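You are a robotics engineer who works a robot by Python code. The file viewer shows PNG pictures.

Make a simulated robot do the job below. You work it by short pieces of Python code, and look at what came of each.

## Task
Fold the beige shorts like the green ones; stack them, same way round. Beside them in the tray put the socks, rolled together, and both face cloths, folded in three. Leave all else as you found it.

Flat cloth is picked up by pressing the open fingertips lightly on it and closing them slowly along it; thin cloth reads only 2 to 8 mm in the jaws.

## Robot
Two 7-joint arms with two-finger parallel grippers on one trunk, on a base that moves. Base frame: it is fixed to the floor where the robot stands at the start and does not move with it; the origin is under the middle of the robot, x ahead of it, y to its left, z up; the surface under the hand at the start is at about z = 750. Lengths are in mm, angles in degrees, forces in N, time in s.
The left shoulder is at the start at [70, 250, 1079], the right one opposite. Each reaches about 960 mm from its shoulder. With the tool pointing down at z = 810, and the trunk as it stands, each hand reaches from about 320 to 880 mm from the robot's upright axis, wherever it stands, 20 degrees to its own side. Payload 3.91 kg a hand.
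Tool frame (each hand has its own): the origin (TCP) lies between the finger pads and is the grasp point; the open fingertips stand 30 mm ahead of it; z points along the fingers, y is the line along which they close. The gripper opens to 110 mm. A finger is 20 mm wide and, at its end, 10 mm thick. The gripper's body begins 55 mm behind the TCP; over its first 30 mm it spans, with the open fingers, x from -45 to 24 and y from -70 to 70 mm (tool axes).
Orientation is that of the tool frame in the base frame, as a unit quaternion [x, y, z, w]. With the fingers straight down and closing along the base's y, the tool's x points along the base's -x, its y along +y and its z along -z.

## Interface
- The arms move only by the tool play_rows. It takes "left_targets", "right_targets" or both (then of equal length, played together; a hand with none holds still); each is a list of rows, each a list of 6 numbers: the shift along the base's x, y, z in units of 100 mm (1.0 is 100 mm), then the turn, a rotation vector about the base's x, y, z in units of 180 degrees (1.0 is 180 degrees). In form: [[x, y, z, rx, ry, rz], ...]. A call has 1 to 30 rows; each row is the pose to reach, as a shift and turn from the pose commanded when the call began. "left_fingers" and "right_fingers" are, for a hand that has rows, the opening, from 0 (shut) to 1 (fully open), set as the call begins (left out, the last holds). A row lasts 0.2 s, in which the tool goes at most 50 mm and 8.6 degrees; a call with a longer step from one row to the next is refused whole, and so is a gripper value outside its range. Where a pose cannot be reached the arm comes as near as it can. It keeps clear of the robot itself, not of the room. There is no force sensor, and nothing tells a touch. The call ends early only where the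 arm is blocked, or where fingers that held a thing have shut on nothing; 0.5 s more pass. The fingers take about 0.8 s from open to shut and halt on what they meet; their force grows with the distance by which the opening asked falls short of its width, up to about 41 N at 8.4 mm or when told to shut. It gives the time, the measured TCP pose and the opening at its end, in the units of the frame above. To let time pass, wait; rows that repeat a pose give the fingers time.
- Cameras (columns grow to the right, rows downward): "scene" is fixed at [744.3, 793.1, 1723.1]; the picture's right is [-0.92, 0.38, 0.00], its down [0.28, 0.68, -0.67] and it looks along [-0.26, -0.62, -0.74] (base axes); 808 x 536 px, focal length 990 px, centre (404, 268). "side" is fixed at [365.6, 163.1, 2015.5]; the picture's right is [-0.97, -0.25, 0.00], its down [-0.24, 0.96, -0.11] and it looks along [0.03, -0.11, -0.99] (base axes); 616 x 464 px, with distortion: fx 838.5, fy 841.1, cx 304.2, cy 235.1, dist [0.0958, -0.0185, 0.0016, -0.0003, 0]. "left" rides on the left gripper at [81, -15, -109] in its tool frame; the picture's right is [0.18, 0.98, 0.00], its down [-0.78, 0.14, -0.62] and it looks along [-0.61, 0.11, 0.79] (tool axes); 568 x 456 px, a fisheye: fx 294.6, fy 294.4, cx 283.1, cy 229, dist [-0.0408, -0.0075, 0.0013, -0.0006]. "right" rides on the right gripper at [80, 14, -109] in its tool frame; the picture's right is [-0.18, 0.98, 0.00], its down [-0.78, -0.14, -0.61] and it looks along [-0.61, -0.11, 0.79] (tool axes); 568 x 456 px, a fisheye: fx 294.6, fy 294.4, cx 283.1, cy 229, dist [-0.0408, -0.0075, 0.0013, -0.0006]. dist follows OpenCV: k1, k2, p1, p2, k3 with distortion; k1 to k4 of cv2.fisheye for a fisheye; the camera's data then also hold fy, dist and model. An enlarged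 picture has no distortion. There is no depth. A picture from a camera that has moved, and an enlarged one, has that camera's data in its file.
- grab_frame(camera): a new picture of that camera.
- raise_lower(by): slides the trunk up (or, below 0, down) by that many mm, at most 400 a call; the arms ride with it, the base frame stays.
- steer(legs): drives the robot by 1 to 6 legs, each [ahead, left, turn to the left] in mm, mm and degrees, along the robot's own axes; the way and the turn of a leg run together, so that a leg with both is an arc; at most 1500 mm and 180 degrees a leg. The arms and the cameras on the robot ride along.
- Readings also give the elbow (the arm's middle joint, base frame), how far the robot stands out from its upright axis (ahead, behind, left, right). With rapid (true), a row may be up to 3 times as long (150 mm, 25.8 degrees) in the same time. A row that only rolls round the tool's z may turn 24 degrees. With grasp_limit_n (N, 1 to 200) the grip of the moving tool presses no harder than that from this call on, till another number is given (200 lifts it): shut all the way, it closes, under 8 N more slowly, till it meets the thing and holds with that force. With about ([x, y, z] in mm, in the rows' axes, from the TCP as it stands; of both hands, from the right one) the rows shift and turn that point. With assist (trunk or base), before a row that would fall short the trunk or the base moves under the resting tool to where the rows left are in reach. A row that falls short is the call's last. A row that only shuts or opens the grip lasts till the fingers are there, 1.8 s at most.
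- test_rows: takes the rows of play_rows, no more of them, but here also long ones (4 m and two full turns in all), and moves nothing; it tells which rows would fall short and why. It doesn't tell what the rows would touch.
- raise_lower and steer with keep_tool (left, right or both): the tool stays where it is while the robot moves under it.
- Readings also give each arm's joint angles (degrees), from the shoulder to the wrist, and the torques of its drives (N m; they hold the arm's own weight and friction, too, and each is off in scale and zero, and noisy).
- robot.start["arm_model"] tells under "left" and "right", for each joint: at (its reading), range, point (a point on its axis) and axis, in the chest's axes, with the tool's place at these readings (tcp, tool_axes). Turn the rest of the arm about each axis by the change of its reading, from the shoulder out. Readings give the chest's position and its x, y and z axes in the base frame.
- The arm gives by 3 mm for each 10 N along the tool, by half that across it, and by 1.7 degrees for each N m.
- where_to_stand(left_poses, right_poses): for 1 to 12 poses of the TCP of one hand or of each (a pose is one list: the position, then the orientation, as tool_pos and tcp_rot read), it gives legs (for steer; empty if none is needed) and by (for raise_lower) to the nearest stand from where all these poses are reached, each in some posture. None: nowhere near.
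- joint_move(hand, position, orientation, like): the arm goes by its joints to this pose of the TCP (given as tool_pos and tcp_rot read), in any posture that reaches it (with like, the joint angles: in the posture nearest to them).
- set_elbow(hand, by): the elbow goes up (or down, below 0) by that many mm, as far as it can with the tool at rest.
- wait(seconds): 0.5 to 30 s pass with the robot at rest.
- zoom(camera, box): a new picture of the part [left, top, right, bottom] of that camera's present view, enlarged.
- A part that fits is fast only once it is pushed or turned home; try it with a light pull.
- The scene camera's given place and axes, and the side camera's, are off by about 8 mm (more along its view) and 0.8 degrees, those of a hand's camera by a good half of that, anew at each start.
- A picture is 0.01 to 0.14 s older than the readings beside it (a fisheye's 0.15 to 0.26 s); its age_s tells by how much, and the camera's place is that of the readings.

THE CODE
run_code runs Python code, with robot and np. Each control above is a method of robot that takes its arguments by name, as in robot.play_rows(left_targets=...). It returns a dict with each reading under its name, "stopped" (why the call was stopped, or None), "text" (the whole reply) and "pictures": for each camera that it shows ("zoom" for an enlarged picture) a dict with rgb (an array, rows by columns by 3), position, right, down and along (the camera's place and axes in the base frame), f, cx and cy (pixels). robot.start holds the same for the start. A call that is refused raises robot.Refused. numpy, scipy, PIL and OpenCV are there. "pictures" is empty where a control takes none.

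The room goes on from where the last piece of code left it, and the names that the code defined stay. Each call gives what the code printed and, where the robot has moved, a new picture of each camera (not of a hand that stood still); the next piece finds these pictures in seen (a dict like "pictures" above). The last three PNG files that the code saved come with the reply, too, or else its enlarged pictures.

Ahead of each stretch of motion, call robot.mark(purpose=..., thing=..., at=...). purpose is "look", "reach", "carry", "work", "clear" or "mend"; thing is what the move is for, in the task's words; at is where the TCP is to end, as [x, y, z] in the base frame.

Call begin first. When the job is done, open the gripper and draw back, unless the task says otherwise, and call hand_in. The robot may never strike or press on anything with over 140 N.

Request:
begin()

```text
The code runs in /workdir/runs/start0.
t: 0.0
left_tool_pos: [561.7, 358.3, 992.5]
left_tcp_rot: [-0.002, 1.0, -0.002, 0.0]
left_gripper_width: 110.0
left_joint angles: [105.5, 61.1, -94.2, 103.2, 99.4, -97.2, 42.6]
left_joint torques: [19.58, -4.87, 8.96, -0.91, 0.2, -0.01, 0.2]
left_elbow: [272.9, 591.0, 1133.8]
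right_tool_pos: [488.8, -115.7, 1010.2]
right_tcp_rot: [0.001, 1.0, 0.0, -0.003]
right_gripper_width: 110.0
right_joint angles: [101.4, 36.5, -83.9, 114.0, -76.1, 97.8, -101.0]
right_joint torques: [31.95, -2.81, 6.22, -0.54, -0.18, 0.51, 0.27]
right_elbow: [396.0, -471.9, 1147.1]
trunk travel left (down, up): [-514.0, 426.0]
robot x, y, heading: [2.6, -0.9, 0.2]
stands out: [620.0, 290.0, 670.0, 540.0]
chest position: [4.1, 0.8, 1079.0]
chest axes: [[1.0, 0.0, -0.0038], [0.0, 1.0, -0.0008], [0.0038, 0.0008, 1.0]]
at 0 s; pictures: scene, right, left, side
```

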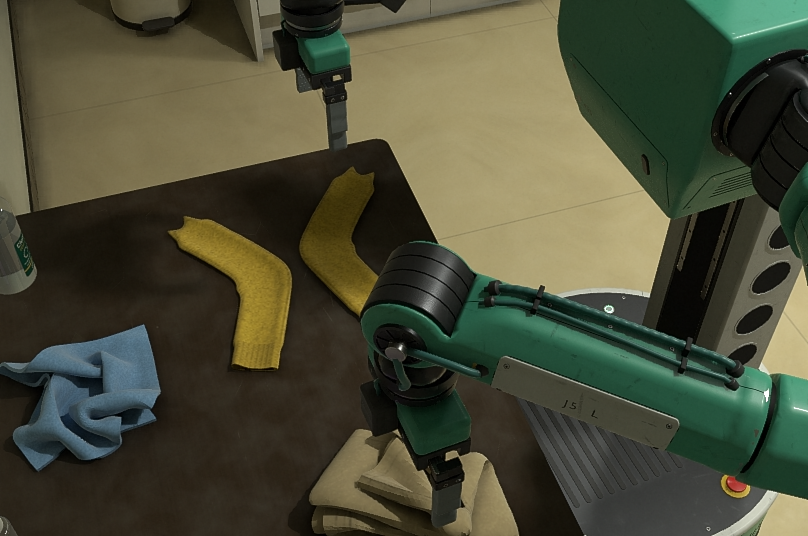

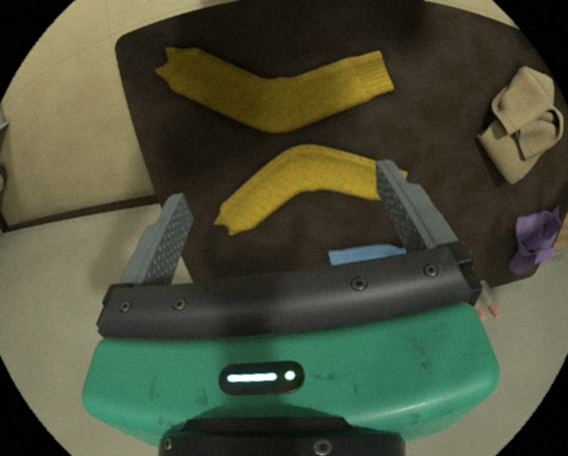

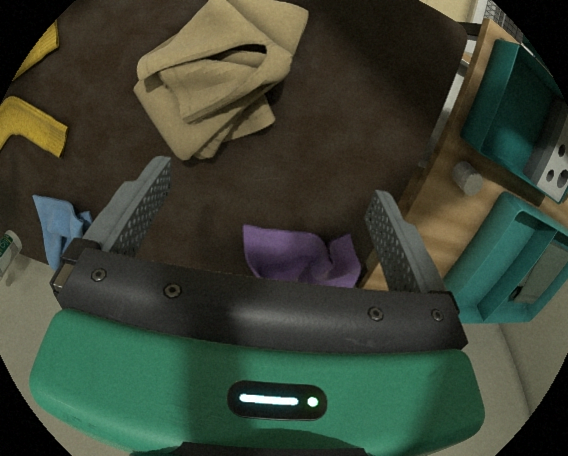

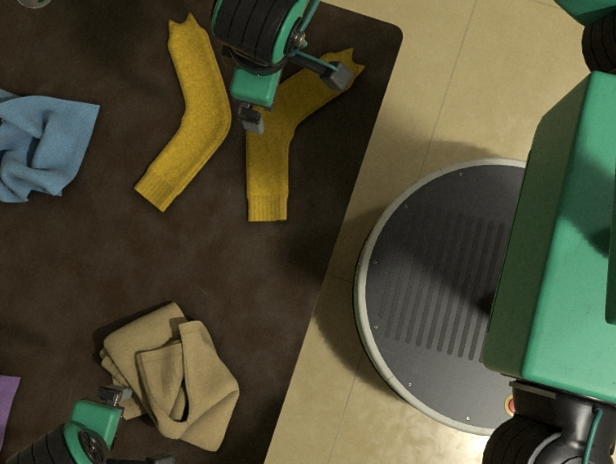

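```python
import numpy as np, cv2
from PIL import Image
print(robot.start.keys())
for k,v in robot.start['pictures'].items():
    print(k,{a:(b if a!='rgb' else b.shape) for a,b in v.items()})
print(robot.start['arm_model'])
print(robot.start['text'])
p=robot.start['pictures']
Image.fromarray(p['left']['rgb']).resize((1136,912),Image.LANCZOS).save('l.png')
Image.fromarray(p['right']['rgb']).resize((1136,912),Image.LANCZOS).save('r.png')
```

```text
dict_keys(['stopped', 'text', 't', 'left_tool_pos', 'left_tcp_rot', 'left_gripper_width', 'left_joint angles', 'left_joint torques', 'left_elbow', 'right_tool_pos', 'right_tcp_rot', 'right_gripper_width', 'right_joint angles', 'right_joint torques', 'right_elbow', 'trunk travel left (down, up)', 'robot x, y, heading', 'stands out', 'chest position', 'chest axes', 'pictures', 'arm_model'])
scene {'position': array([ 744.3,  793.1, 1723.1]), 'right': array([-0.9244,  0.3813,  0.    ]), 'down': array([ 0.282 ,  0.6836, -0.6732]), 'along': array([-0.2567, -0.6224, -0.7394]), 'f': 989.9, 'cx': 404.0, 'cy': 268.0, 'age_s': 0.079, 'rgb': (536, 808, 3)}
right {'position': array([ 408.9, -101.1, 1120.3]), 'right': array([1.784e-01, 9.840e-01, 1.000e-04]), 'down': array([ 0.7802, -0.1415,  0.6094]), 'along': array([ 0.5996, -0.1087, -0.7929]), 'f': 294.6, 'cx': 283.1, 'cy': 229.0, 'fy': 294.4, 'dist': array([-0.0408, -0.0075,  0.0013, -0.0006]), 'model': 'fisheye', 'age_s': 0.23, 'rgb': (456, 568, 3)}
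left {'position': array([ 481.5,  343.7, 1101.7]), 'right': array([-0.1822,  0.9833, -0.0022]), 'down': array([0.7748, 0.1449, 0.6153]), 'along': array([ 0.6053,  0.1104, -0.7883]), 'f': 294.6, 'cx': 283.1, 'cy': 229.0, 'fy': 294.4, 'dist': array([-0.0408, -0.0075,  0.0013, -0.0006]), 'model': 'fisheye', 'age_s': 0.186, 'rgb': (456, 568, 3)}
side {'position': array([ 365.6,  163.1, 2015.5]), 'right': array([-0.9695, -0.2452,  0.    ]), 'down': array([-0.2437,  0.9636, -0.1095]), 'along': array([ 0.0269, -0.1062, -0.994 ]), 'f': 838.5, 'cx': 304.2, 'cy': 235.1, 'fy': 841.1, 'dist': array([ 0.0958, -0.0185,  0.0016, -0.0003,  0.    ]), 'model': 'radial', 'age_s': 0.069, 'rgb': (464, 616, 3)}
{'left': {'at': [105.47, 61.13, -94.16, 103.23, 99.36, -97.17, 42.63], 'range': [[-66.0, 170.0], [-23.0, 147.0], [-147.0, 147.0], [2.0, 144.0], [-164.0, 164.0], [-115.0, 115.0], [-172.0, 172.0]], 'point': [[65.9, 173.6, 0.7], [65.9, 249.2, 0.8], [121.7, 354.2, 16.5], [269.1, 589.8, 56.6], [368.7, 525.4, 75.5], [552.7, 357.0, 108.5], [553.1, 356.9, 53.5]], 'axis': [[0.0, -1.0, -0.0008], [-0.2704, -0.0007, 0.9628], [-0.4649, -0.8756, -0.1312], [0.2085, 0.0358, -0.9774], [-0.7312, 0.6693, -0.1315], [-0.6748, -0.738, -0.0045], [-0.0081, 0.0012, 1.0]], 'slides': [False, False, False, False, False, False, False], 'tcp': [554.2, 356.7, -81.5], 'tool_axes': [[-1.0, -0.0033, -0.0081], [-0.0033, 1.0, -0.0012], [0.0081, -0.0012, -1.0]]}, 'right': {'at': [101.38, 36.53, -83.95, 114.03, -76.08, 97.8, -100.98], 'range': [[-66.0, 170.0], [-23.0, 147.0], [-147.0, 147.0], [2.0, 144.0], [-164.0, 164.0], [-115.0, 115.0], [-172.0, 172.0]], 'point': [[65.9, -175.2, 0.4], [65.9, -250.8, 0.4], [160.4, -322.3, 19.7], [392.0, -473.0, 69.3], [433.3, -362.3, 90.4], [481.1, -117.7, 125.1], [481.1, -117.6, 70.1]],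 'axis': [[0.0, -1.0, -0.0008], [0.2011, 0.0008, -0.9796], [0.7871, -0.5954, 0.1611], [-0.2614, -0.0854, 0.9614], [0.1897, 0.9721, 0.138], [-0.9815, 0.1915, 0.0003], [0.0001, 0.0023, -1.0]], 'slides': [False, False, False, False, False, False, False], 'tcp': [481.1, -117.2, -64.9], 'tool_axes': [[-1.0, 0.001, -0.0001], [0.001, 1.0, 0.0023], [0.0001, 0.0023, -1.0]]}}
t: 0.0
left_tool_pos: [561.7, 358.3, 992.5]
left_tcp_rot: [-0.002, 1.0, -0.002, 0.0]
left_gripper_width: 110.0
left_joint angles: [105.5, 61.1, -94.2, 103.2, 99.4, -97.2, 42.6]
left_joint torques: [19.58, -4.87, 8.96, -0.91, 0.2, -0.01, 0.2]
left_elbow: [272.9, 591.0, 1133.8]
right_tool_pos: [488.8, -115.7, 1010.2]
right_tcp_rot: [0.001, 1.0, 0.0, -0.003]
right_gripper_width: 110.0
right_joint angles: [101.4, 36.5, -83.9, 114.0, -76.1, 97.8, -101.0]
right_joint torques: [31.95, -2.81, 6.22, -0.54, -0.18, 0.51, 0.27]
right_elbow: [396.0, -471.9, 1147.1]
trunk travel left (down, up): [-514.0, 426.0]
robot x, y, heading: [2.6, -0.9, 0.2]
stands out: [620.0, 290.0, 670.0, 540.0]
chest position: [4.1, 0.8, 1079.0]
chest axes: [[1.0, 0.0, -0.0038], [0.0, 1.0, -0.0008], [0.0038, 0.0008, 1.0]]
at 0 s; pictures: l.png, r.png
```

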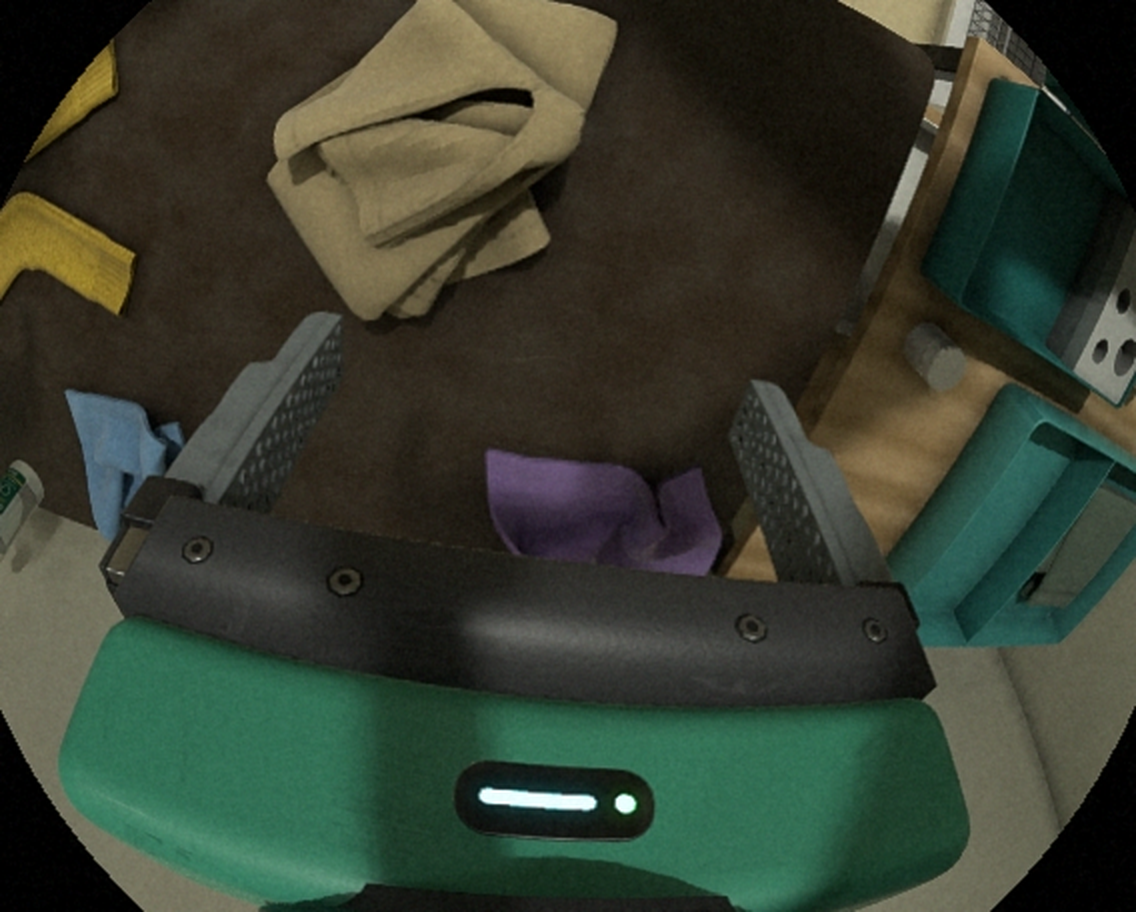

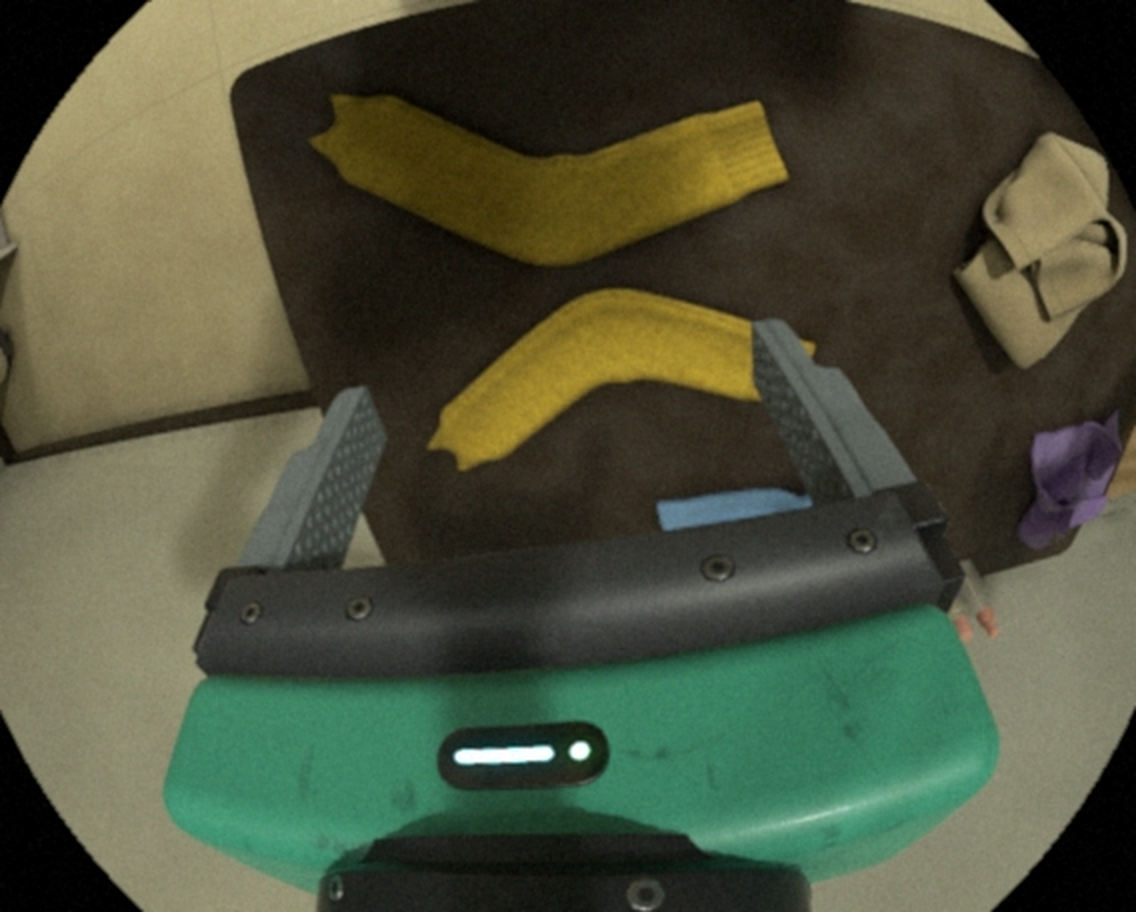

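```python
lib = r'''
import numpy as np, cv2
from PIL import Image, ImageDraw
from scipy.spatial.transform import Rotation as Rot
def axes(c): return np.array([c['right'],c['down'],c['along']],float)
def proj(c,P):
    P=np.asarray(P,float); q=(P-np.array(c['position']))@axes(c).T
    fx=c['f']; fy=c.get('fy',fx); m=c.get('model')
    if m=='fisheye':
        r=np.hypot(q[...,0],q[...,1])+1e-9; th=np.arctan2(r,q[...,2]); k=c['dist']
        td=th*(1+k[0]*th**2+k[1]*th**4+k[2]*th**6+k[3]*th**8)
        u=fx*td*q[...,0]/r+c['cx']; v=fy*td*q[...,1]/r+c['cy']
        bad=th>1.45
    else:
        z=np.where(q[...,2]>1,q[...,2],np.nan)
        x=q[...,0]/z; y=q[...,1]/z; r2=x*x+y*y
        bad=~(r2<2.5)
        if m=='radial':
            k1,k2,p1,p2,k3=c['dist']; s=1+k1*r2+k2*r2**2+k3*r2**3
            x,y=x*s+2*p1*x*y+p2*(r2+2*x*x), y*s+p1*(r2+2*y*y)+2*p2*x*y
        u=fx*x+c['cx']; v=fy*y+c['cy']
    u=np.where(bad,-1e4,u); v=np.where(bad,-1e4,v)
    return np.stack([u,v],-1)
def ray(c,uv):
    uv=np.asarray(uv,float); sh=uv.shape[:-1]; uv=uv.reshape(-1,2)
    fx=c['f']; fy=c.get('fy',fx); m=c.get('model')
    x=(uv[:,0]-c['cx'])/fx; y=(uv[:,1]-c['cy'])/fy
    if m=='fisheye':
        td=np.hypot(x,y)+1e-12; th=td.copy(); k=c['dist']
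        for i in range(30): th=td/(1+k[0]*th**2+k[1]*th**4+k[2]*th**6+k[3]*th**8)
        d=np.stack([np.sin(th)*x/td,np.sin(th)*y/td,np.cos(th)],-1)
    else:
        if m=='radial':
            K=np.array([[fx,0,c['cx']],[0,fy,c['cy']],[0,0,1]])
            xy=cv2.undistortPoints(uv.reshape(-1,1,2),K,np.array(c['dist'])).reshape(-1,2); x,y=xy[:,0],xy[:,1]
        d=np.stack([x,y,np.ones_like(x)],-1); d/=np.linalg.norm(d,axis=1,keepdims=True)
    return (d@axes(c)).reshape(sh+(3,))
def onz(c,uv,z=750):
    d=ray(c,uv); p=np.array(c['position']); t=(z-p[2])/d[...,2]
    return p+d*t[...,None]
def tri(*obs):
    A=np.zeros((3,3)); b=np.zeros(3); L=[]
    for c,uv in obs:
        d=ray(c,uv); M=np.eye(3)-np.outer(d,d); A+=M; b+=M@np.array(c['position']); L.append((M,np.array(c['position'])))
    P=np.linalg.solve(A,b)
    return P,[round(float(np.linalg.norm(M@(P-p))),1) for M,p in L]
def ortho(c,xr,yr,z=750,s=1.0,grid=50,gain=1.0,name=None,pts=None):
    # up = +x, left = +y
    xs=np.arange(xr[1],xr[0],-1/s); ys=np.arange(yr[1],yr[0],-1/s)
    X,Y=np.meshgrid(xs,ys,indexing='ij'); P=np.stack([X,Y,np.full_like(X,z)],-1)
    uv=proj(c,P).astype(np.float32)
    im=cv2.remap(np.ascontiguousarray(c['rgb']),uv[...,0],uv[...,1],cv2.INTER_CUBIC)
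    if gain!=1: im=np.clip(255*(im/255.)**(1/gain),0,255).astype(np.uint8)
    if grid:
        o=im.copy()
        for x in np.arange(np.ceil(xr[0]/grid)*grid,xr[1],grid):
            r=int(round((xr[1]-x)*s)); cv2.line(o,(0,r),(im.shape[1],r),(255,255,255),1)
        for y in np.arange(np.ceil(yr[0]/grid)*grid,yr[1],grid):
            r=int(round((yr[1]-y)*s)); cv2.line(o,(r,0),(r,im.shape[0]),(255,255,255),1)
        im=cv2.addWeighted(im,0.82,o,0.18,0)
        for x in np.arange(np.ceil(xr[0]/grid)*grid,xr[1],grid):
            r=int(round((xr[1]-x)*s)); cv2.putText(im,str(int(x)),(2,r+4),0,0.4,(255,255,0),1)
        for y in np.arange(np.ceil(yr[0]/grid)*grid,yr[1],grid):
            r=int(round((yr[1]-y)*s)); cv2.putText(im,str(int(y)),(r-14,11),0,0.4,(0,255,255),1)
    if pts is not None:
        for p in pts: cv2.circle(im,(int((yr[1]-p[1])*s),int((xr[1]-p[0])*s)),3,(255,0,0),-1)
    if name: Image.fromarray(im).save(name)
    return im
def pin(c,look,up=(0,0,1),fov=70,W=900,H=700,gain=1.0,name=None):
    a=np.array(look,float); a/=np.linalg.norm(a); r=np.cross(a,up); r/=np.linalg.norm(r); d=np.cross(a,r)
    f=W/2/np.tan(np.radians(fov/2)); U,V=np.meshgrid(np.arange(W)-W/2,np.arange(H)-H/2)
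    D=a*f+U[...,None]*r+V[...,None]*d
    uv=proj(c,np.array(c['position'])+D).astype(np.float32)
    im=cv2.remap(np.ascontiguousarray(c['rgb']),uv[...,0],uv[...,1],cv2.INTER_CUBIC)
    if gain!=1: im=np.clip(255*(im/255.)**(1/gain),0,255).astype(np.uint8)
    if name: Image.fromarray(im).save(name)
    return dict(rgb=im,position=np.array(c['position']),right=r,down=d,along=a,f=f,cx=W/2,cy=H/2)
def save(im,name,s=1,gain=1.0):
    if isinstance(im,dict): im=im['rgb']
    if gain!=1: im=np.clip(255*(im/255.)**(1/gain),0,255).astype(np.uint8)
    I=Image.fromarray(im)
    if s!=1: I=I.resize((int(I.width*s),int(I.height*s)),Image.LANCZOS)
    I.save(name)
'''
open('lib.py','w').write(lib); exec(lib)
p0=robot.start['pictures']
ortho(p0['side'],(100,1200),(-600,1100),s=0.7,grid=100,gain=1.3,name='a.png')
ortho(p0['scene'],(100,1200),(-600,1100),s=0.7,grid=100,gain=1.3,name='b.png')
ortho(p0['left'],(0,1400),(-400,1600),s=0.6,grid=100,gain=1.3,name='c.png')
```

```text
at 0 s; pictures: a.png, b.png, c.png
```

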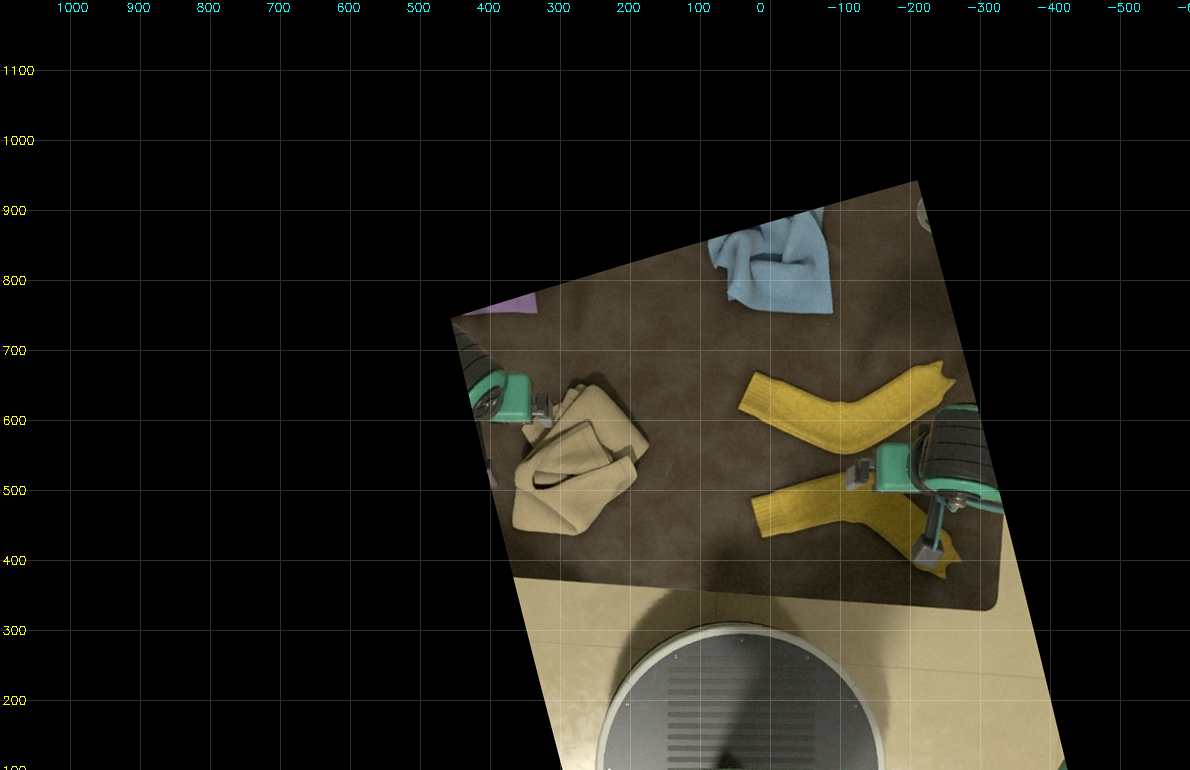

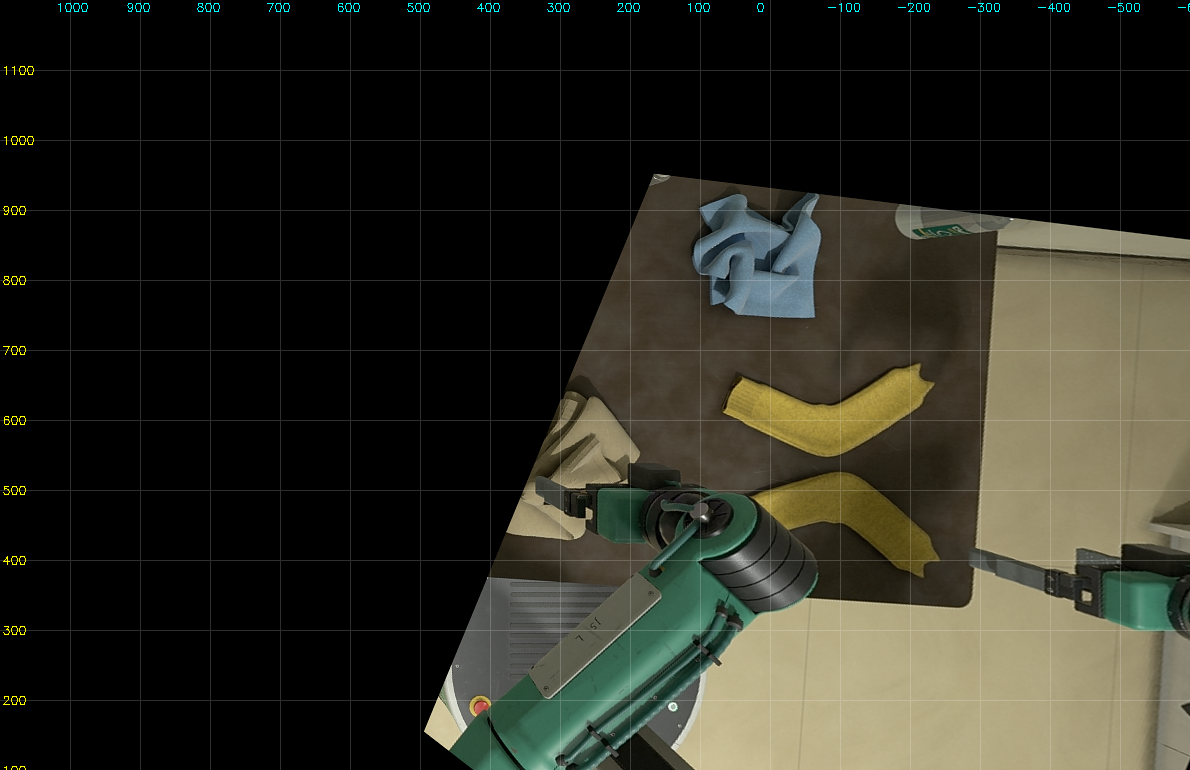

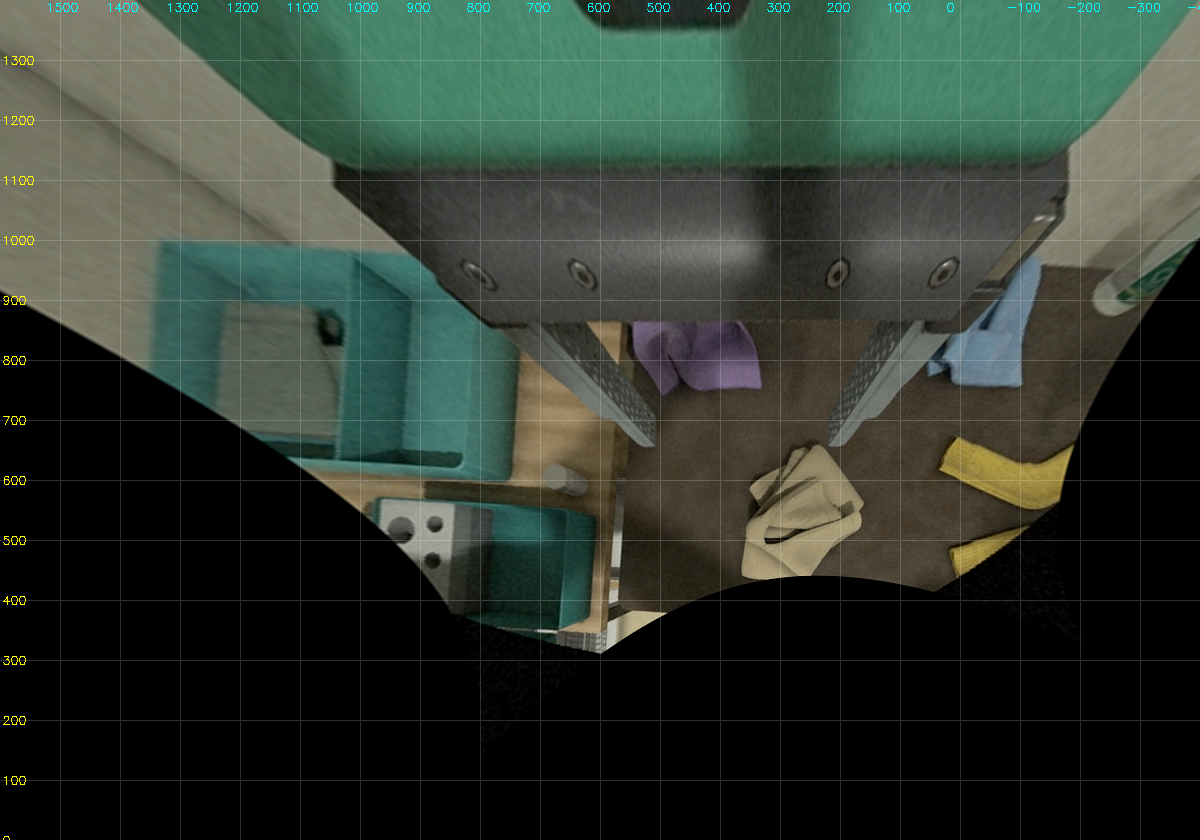

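```python
z1=robot.zoom(camera='left',box=[430,170,568,340])
print(z1['text']); print({k:v for k,v in z1['pictures']['zoom'].items() if k!='rgb'})
z2=robot.zoom(camera='left',box=[430,0,568,200])
z3=robot.zoom(camera='left',box=[120,0,330,175])
save(z1['pictures']['zoom'],'a.png',gain=1.3);save(z2['pictures']['zoom'],'b.png',gain=1.3);save(z3['pictures']['zoom'],'c.png',gain=1.2)
```

```text
1.49 times; it has an f, cx and cy of its own
{'position': array([ 481.5,  343.7, 1101.7]), 'right': array([-0.1822,  0.9833, -0.0022]), 'down': array([0.7748, 0.1449, 0.6153]), 'along': array([ 0.6053,  0.1104, -0.7883]), 'f': 438.4, 'cx': -242.9, 'cy': 201.9, 'age_s': 0.186}
at 0 s; pictures: a.png, b.png, c.png
```

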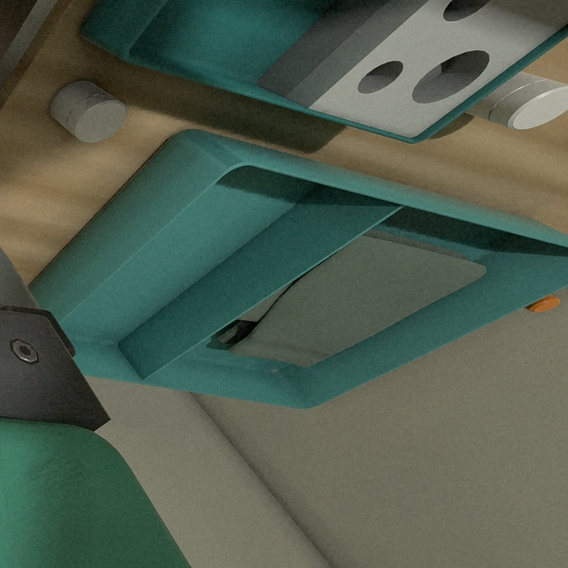

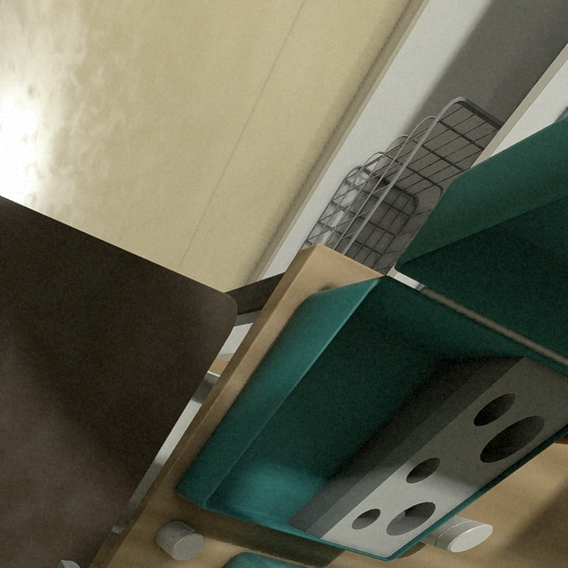

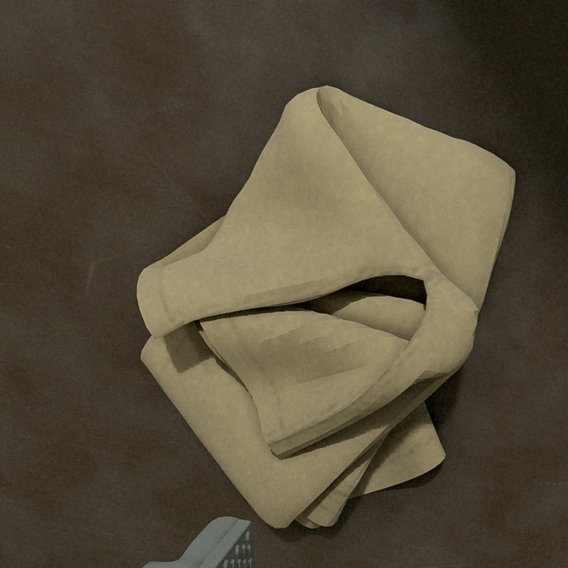

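```python
z1=robot.zoom(camera='left',box=[495,230,568,315]); print(z1['text'])
z2=robot.zoom(camera='left',box=[400,130,568,360]); print(z2['text'])
z3=robot.zoom(camera='right',box=[490,180,568,340]); print(z3['text'])
save(z1['pictures']['zoom'],'a.png',gain=1.4,s=1.5);save(z2['pictures']['zoom'],'b.png',gain=1.4,s=1.5);save(z3['pictures']['zoom'],'c.png',gain=1.4,s=1.5)
```

```text
2.30 times; it has an f, cx and cy of its own
0.70 times; it has an f, cx and cy of its own
1.92 times; it has an f, cx and cy of its own
at 0 s; pictures: a.png, b.png, c.png
```

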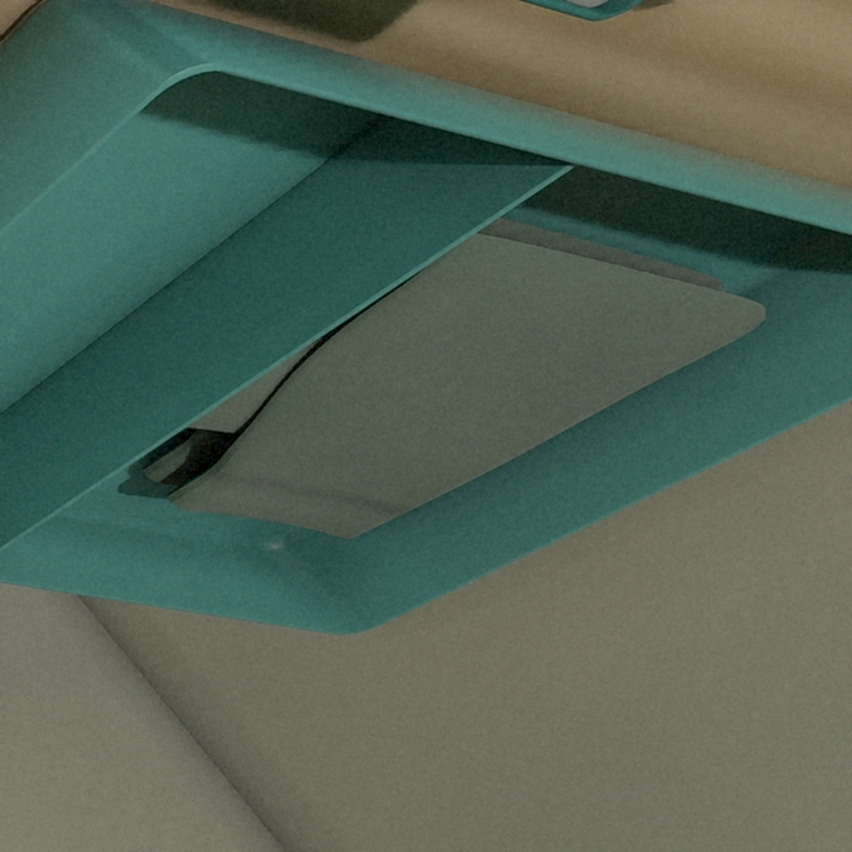

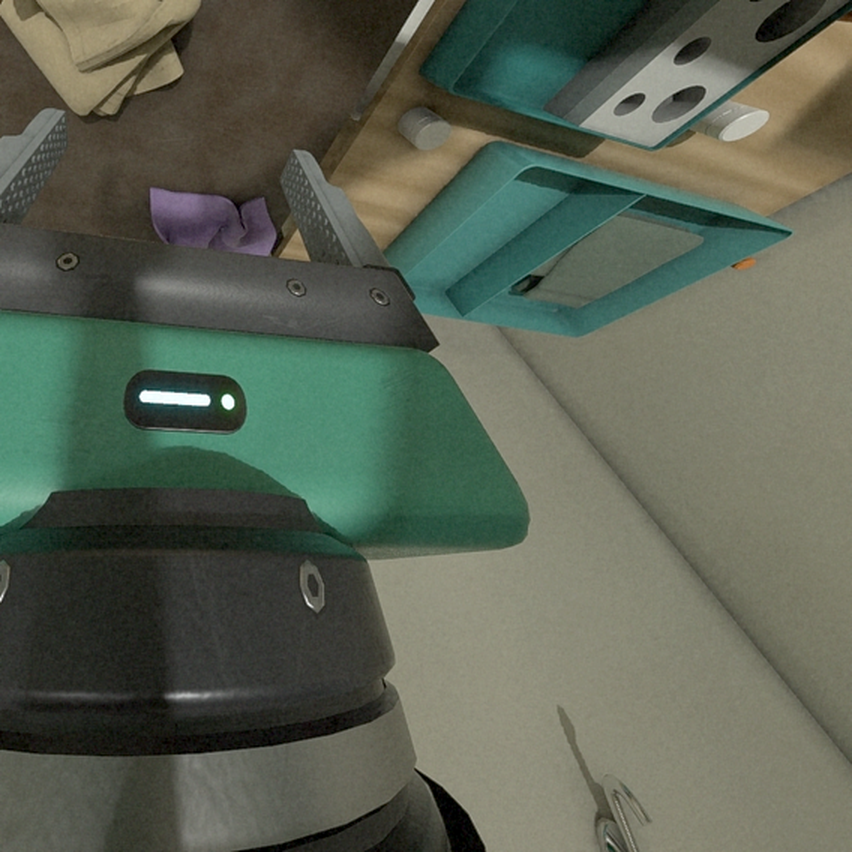

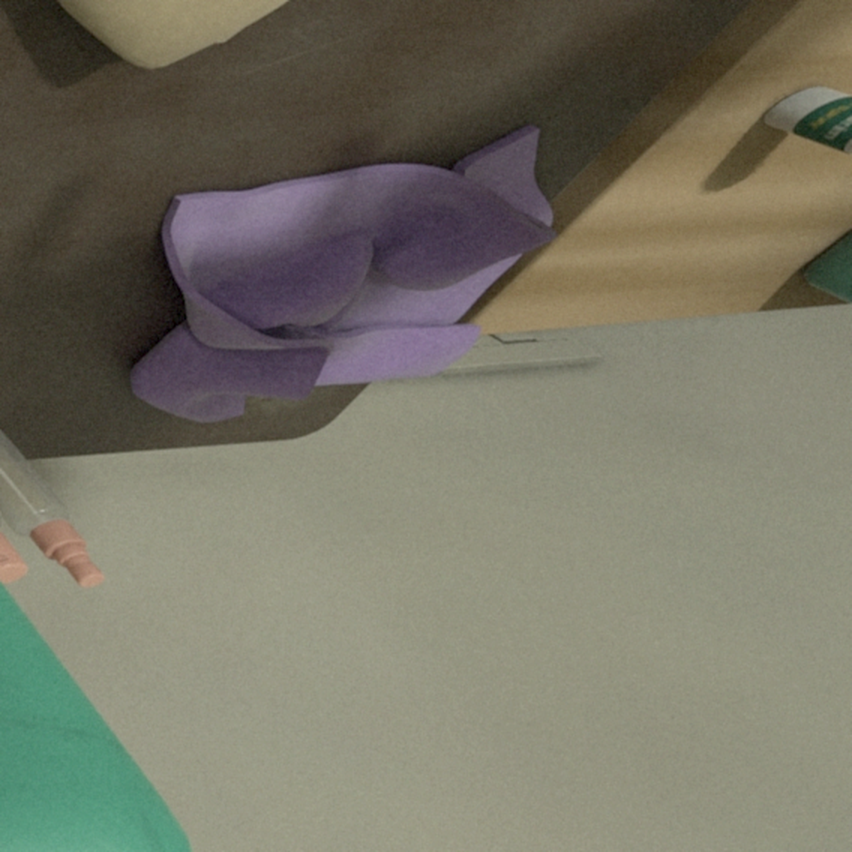

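```python
Z={}
for n,(cam,box) in dict(a=('right',[530,130,568,300]),b=('left',[440,0,568,130]),c=('left',[520,100,568,300])).items():
    try:
        z=robot.zoom(camera=cam,box=box); print(z['text']); Z[n]=z['pictures']['zoom']; save(Z[n],n+'.png',gain=1.4,s=1.5)
    except Exception as e: print(n,e)
```

```text
1.84 times; it has an f, cx and cy of its own
1.10 times; it has an f, cx and cy of its own
0.75 times; it has an f, cx and cy of its own
at 0 s; pictures: a.png, b.png, c.png
```

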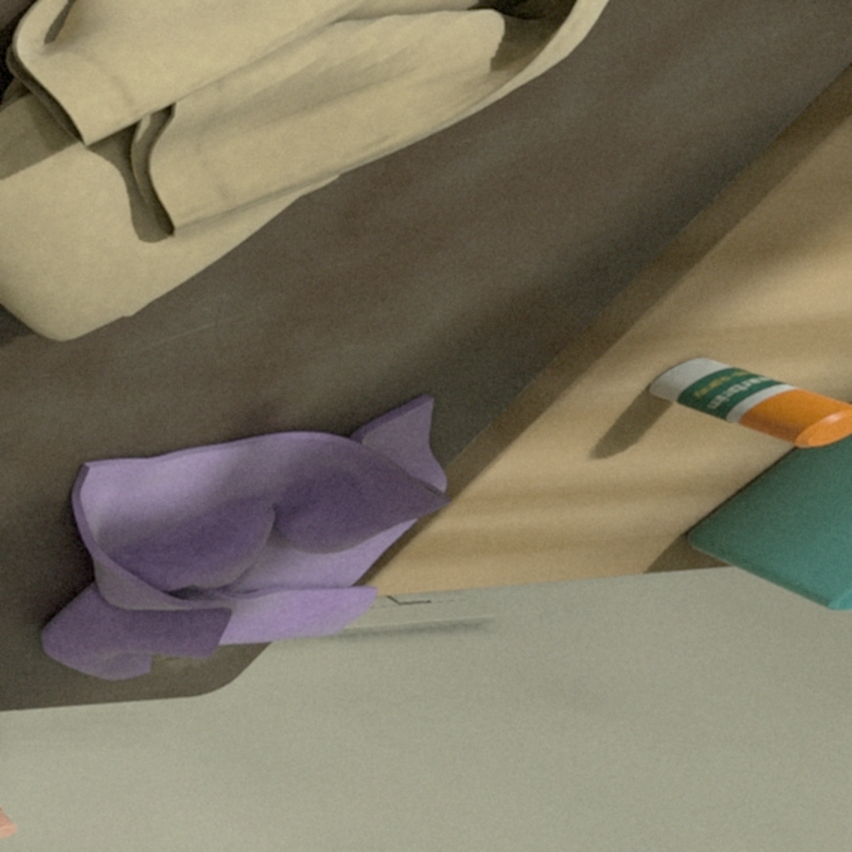

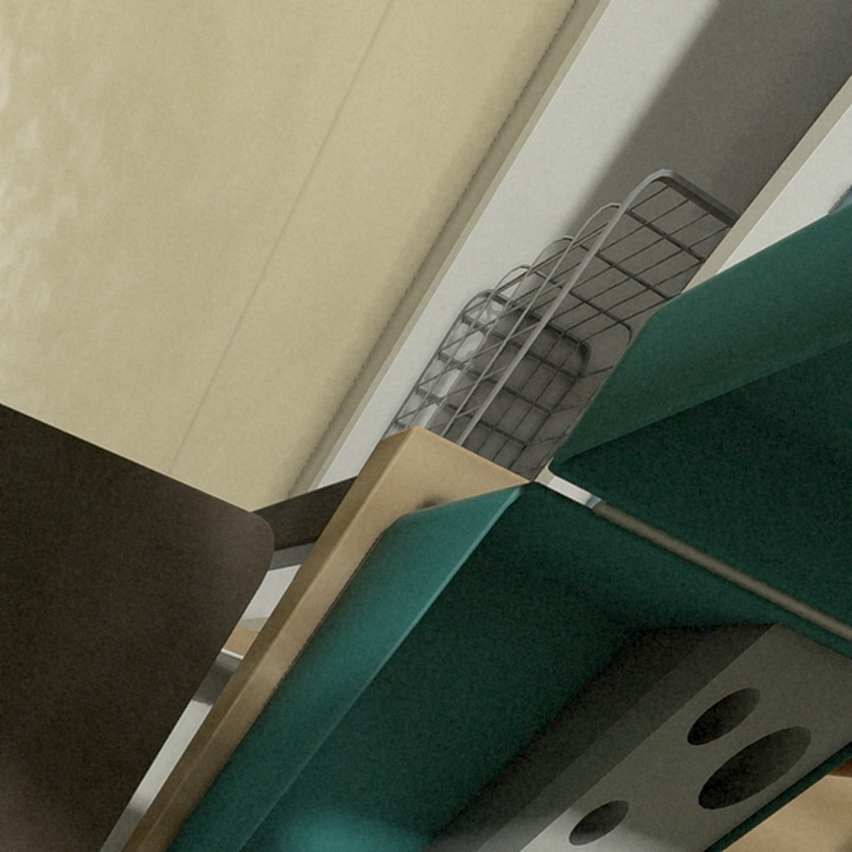

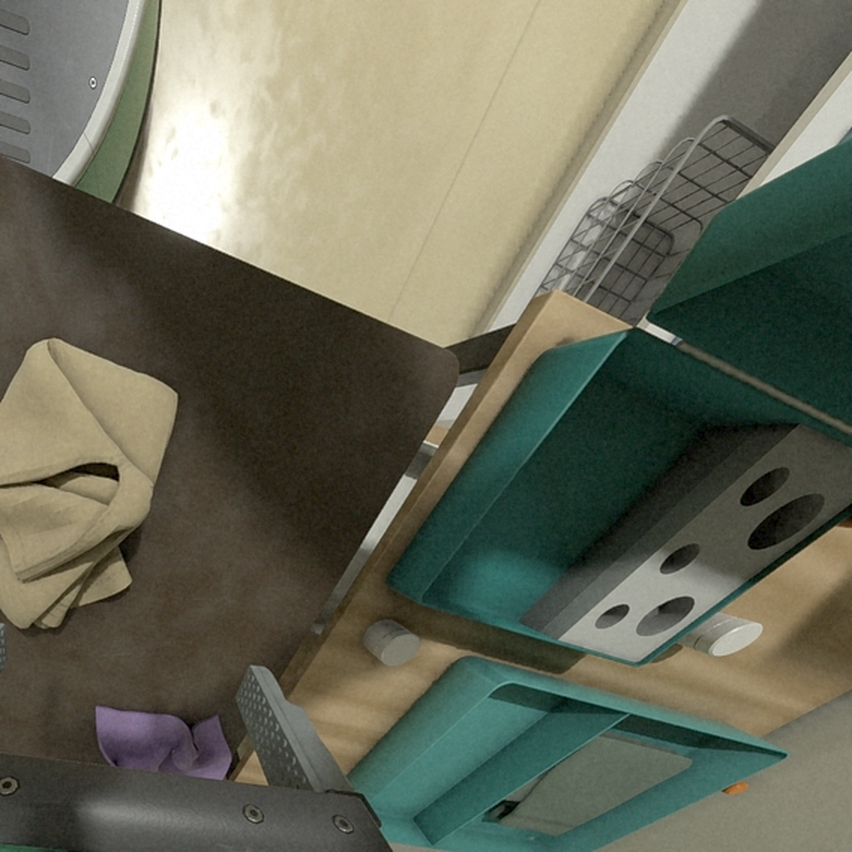

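```python
Z2={}
for n,(cam,box) in dict(a=('right',[540,100,568,330]),b=('right',[555,180,568,260]),c=('right',[440,20,568,200])).items():
    try:
        z=robot.zoom(camera=cam,box=box); print(z['text']); Z2[n]=z['pictures']['zoom']; save(Z2[n],n+'.png',gain=1.4,s=1.5)
    except Exception as e: print(n,e)
```

```text
0.69 times; it has an f, cx and cy of its own
4.16 times; it has an f, cx and cy of its own
0.95 times; it has an f, cx and cy of its own
at 0 s; pictures: a.png, b.png, c.png
```

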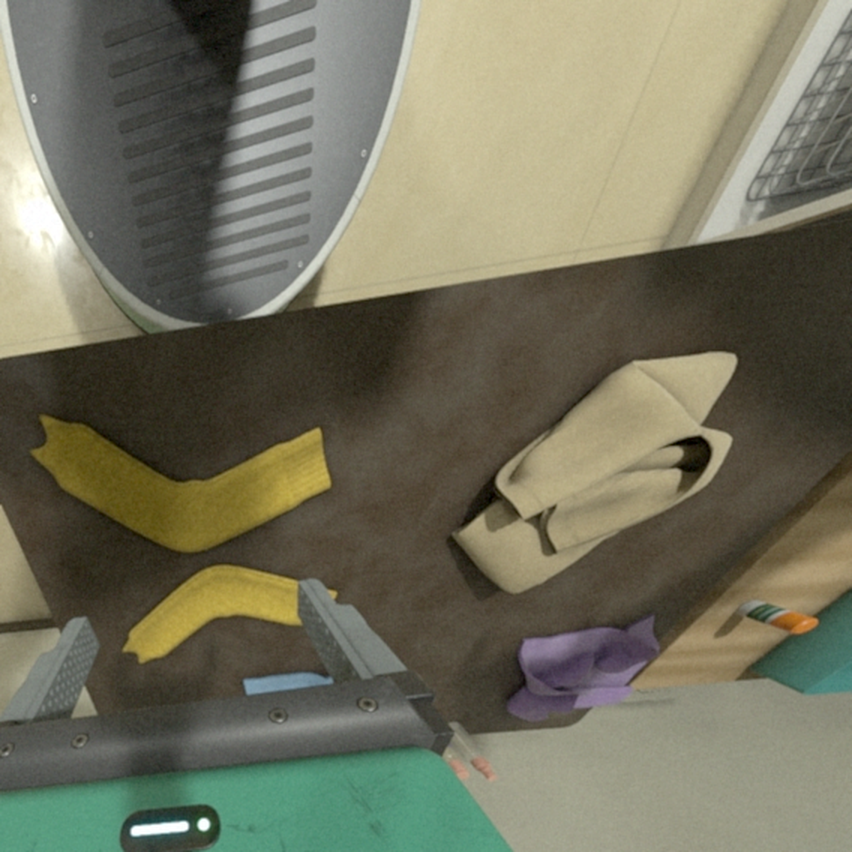

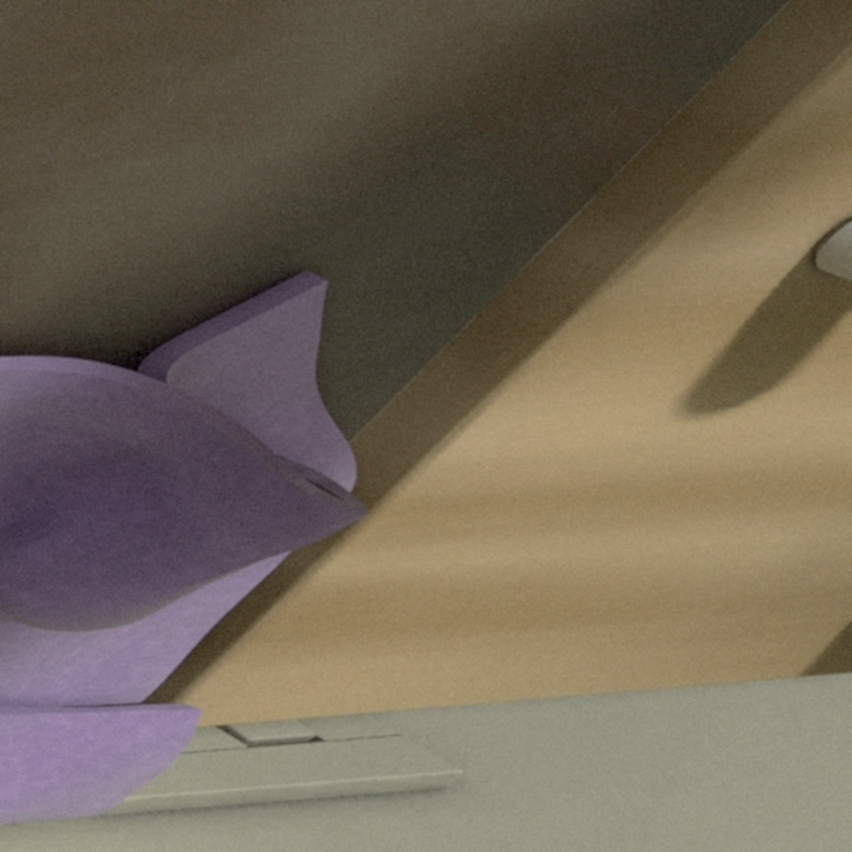

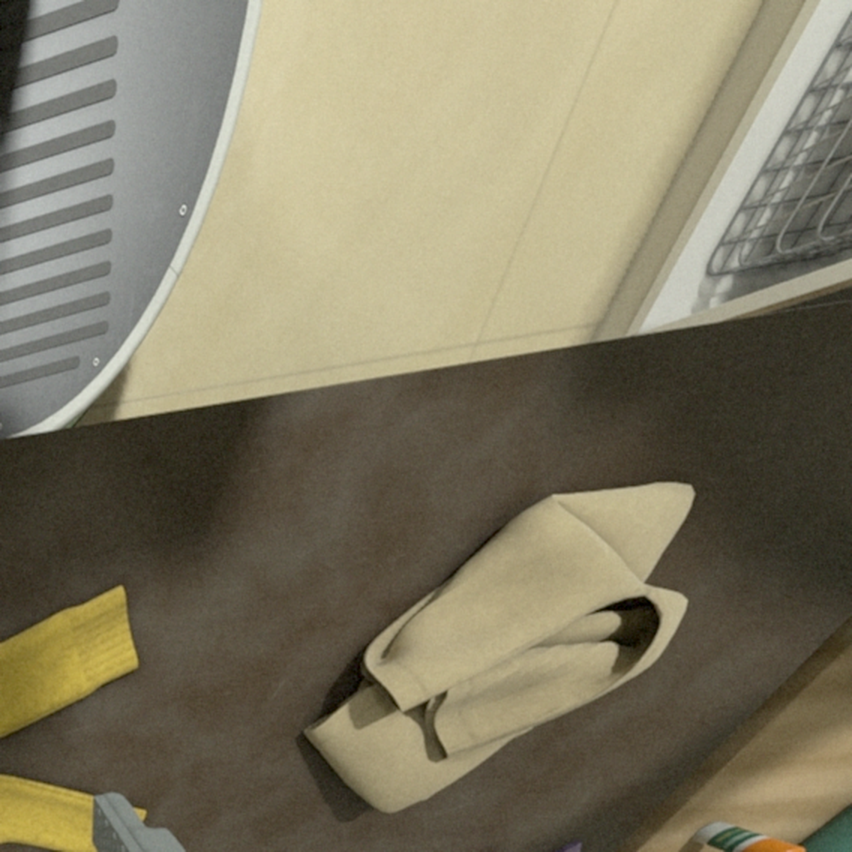

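```python
c=Z['c']
def q(c,uv,z): return onz(c,np.array(uv)/1.5,z).round()
print('shelf foot',q(c,(655,0),0),q(c,(465,335),0))
for z in (600,700,750,800,850): print(z,'shelf board',q(c,(850,45),z),q(c,(745,190),z),'bin bottom',q(c,(645,320),z),'bin rim',q(c,(715,210),z),q(c,(850,142),z))
for z in (750,770,790): print(z,'bench corner',q(c,(557,290),z),'tray btm corner',q(c,(475,657),z),'bin btm',q(c,(385,585),z))
print('table corner',q(c,(462,350),750))
for z in (800,830,860,890): print(z,'tray rim',q(c,(500,685),z),q(c,(790,755),z),q(c,(630,714),z),q(c,(432,848),z),'bin rim',q(c,(635,327),z),q(c,(640,667),z))
a=Z['a']
print('right cam bench edge',[ (z,q(a,(850,120),z),q(a,(447,500),z), 'tube',q(a,(660,385),z),'tray',q(a,(690,540),z)) for z in (750,770,790)])
print('left cam bench edge',[ (z,q(c,(557,290),z),q(c,(300,690),z)) for z in (750,770,790)])
print('right shelf foot',q(Z2['a'],(790,0),0),q(Z2['a'],(668,245),0))
```

```text
shelf foot [-217. 1035.    0.] [ 148. 1016.    0.]
600 shelf board [150. 819. 600.] [212. 822. 600.] bin bottom [288. 818. 600.] bin rim [225. 809. 600.] [179. 877. 600.]
700 shelf board [216. 725. 700.] [266. 726. 700.] bin bottom [327. 724. 700.] bin rim [276. 716. 700.] [239. 771. 700.]
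750 shelf board [249. 677. 750.] [293. 679. 750.] bin bottom [346. 677. 750.] bin rim [302. 670. 750.] [270. 718. 750.]
800 shelf board [282. 630. 800.] [320. 631. 800.] bin bottom [365. 629. 800.] bin rim [327. 623. 800.] [300. 665. 800.]
850 shelf board [315. 582. 850.] [346. 583. 850.] bin bottom [384. 582. 850.] bin rim [353. 577. 850.] [330. 611. 850.]
750 bench corner [346. 604. 750.] tray btm corner [598. 770. 750.] bin btm [542. 612. 750.]
770 bench corner [353. 589. 770.] tray btm corner [592. 746. 770.] bin btm [539. 597. 770.]
790 bench corner [361. 574. 790.] tray btm corner [585. 721. 790.] bin btm [535. 581. 790.]
table corner [382. 562. 750.]
800 tray rim [607. 763. 800.] [ 631. 1217.  800.] [614. 944. 800.] [913. 927. 800.] bin rim [369. 626. 800.] [561. 887. 800.]
830 tray rim [594. 721. 830.] [ 616. 1130.  830.] [601. 884. 830.] [870. 869. 830.] bin rim [380. 598. 830.] [553. 833. 830.]
860 tray rim [582. 680. 860.] [ 601. 1043.  860.] [587. 825. 860.] [827. 811. 860.] bin rim [391. 570. 860.] [545. 779. 860.]
890 tray rim [569. 638. 890.] [586. 956. 890.] [574. 765. 890.] [784. 753. 890.] bin rim [402. 542. 890.] [537. 725. 890.]
right cam bench edge [(750, array([610., 562., 750.]), array([810., 541., 750.]), 'tube', array([744., 595., 750.]), 'tray', array([870., 705., 750.])), (770, array([599., 526., 770.]), array([788., 507., 770.]), 'tube', array([726., 557., 770.]), 'tray', array([845., 662., 770.])), (790, array([588., 490., 790.]), array([767., 472., 790.]), 'tube', array([708., 520., 790.]), 'tray', array([820., 618., 790.]))]
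left cam bench edge [(750, array([346., 604., 750.]), array([681., 588., 750.])), (770, array([353., 589., 770.]), array([670., 574., 770.])), (790, array([361., 574., 790.]), array([658., 560., 790.]))]
right shelf foot [  21. 1023.    0.] [ 289. 1012.    0.]
at 0 s; pictures: none, as the robot has not moved
```

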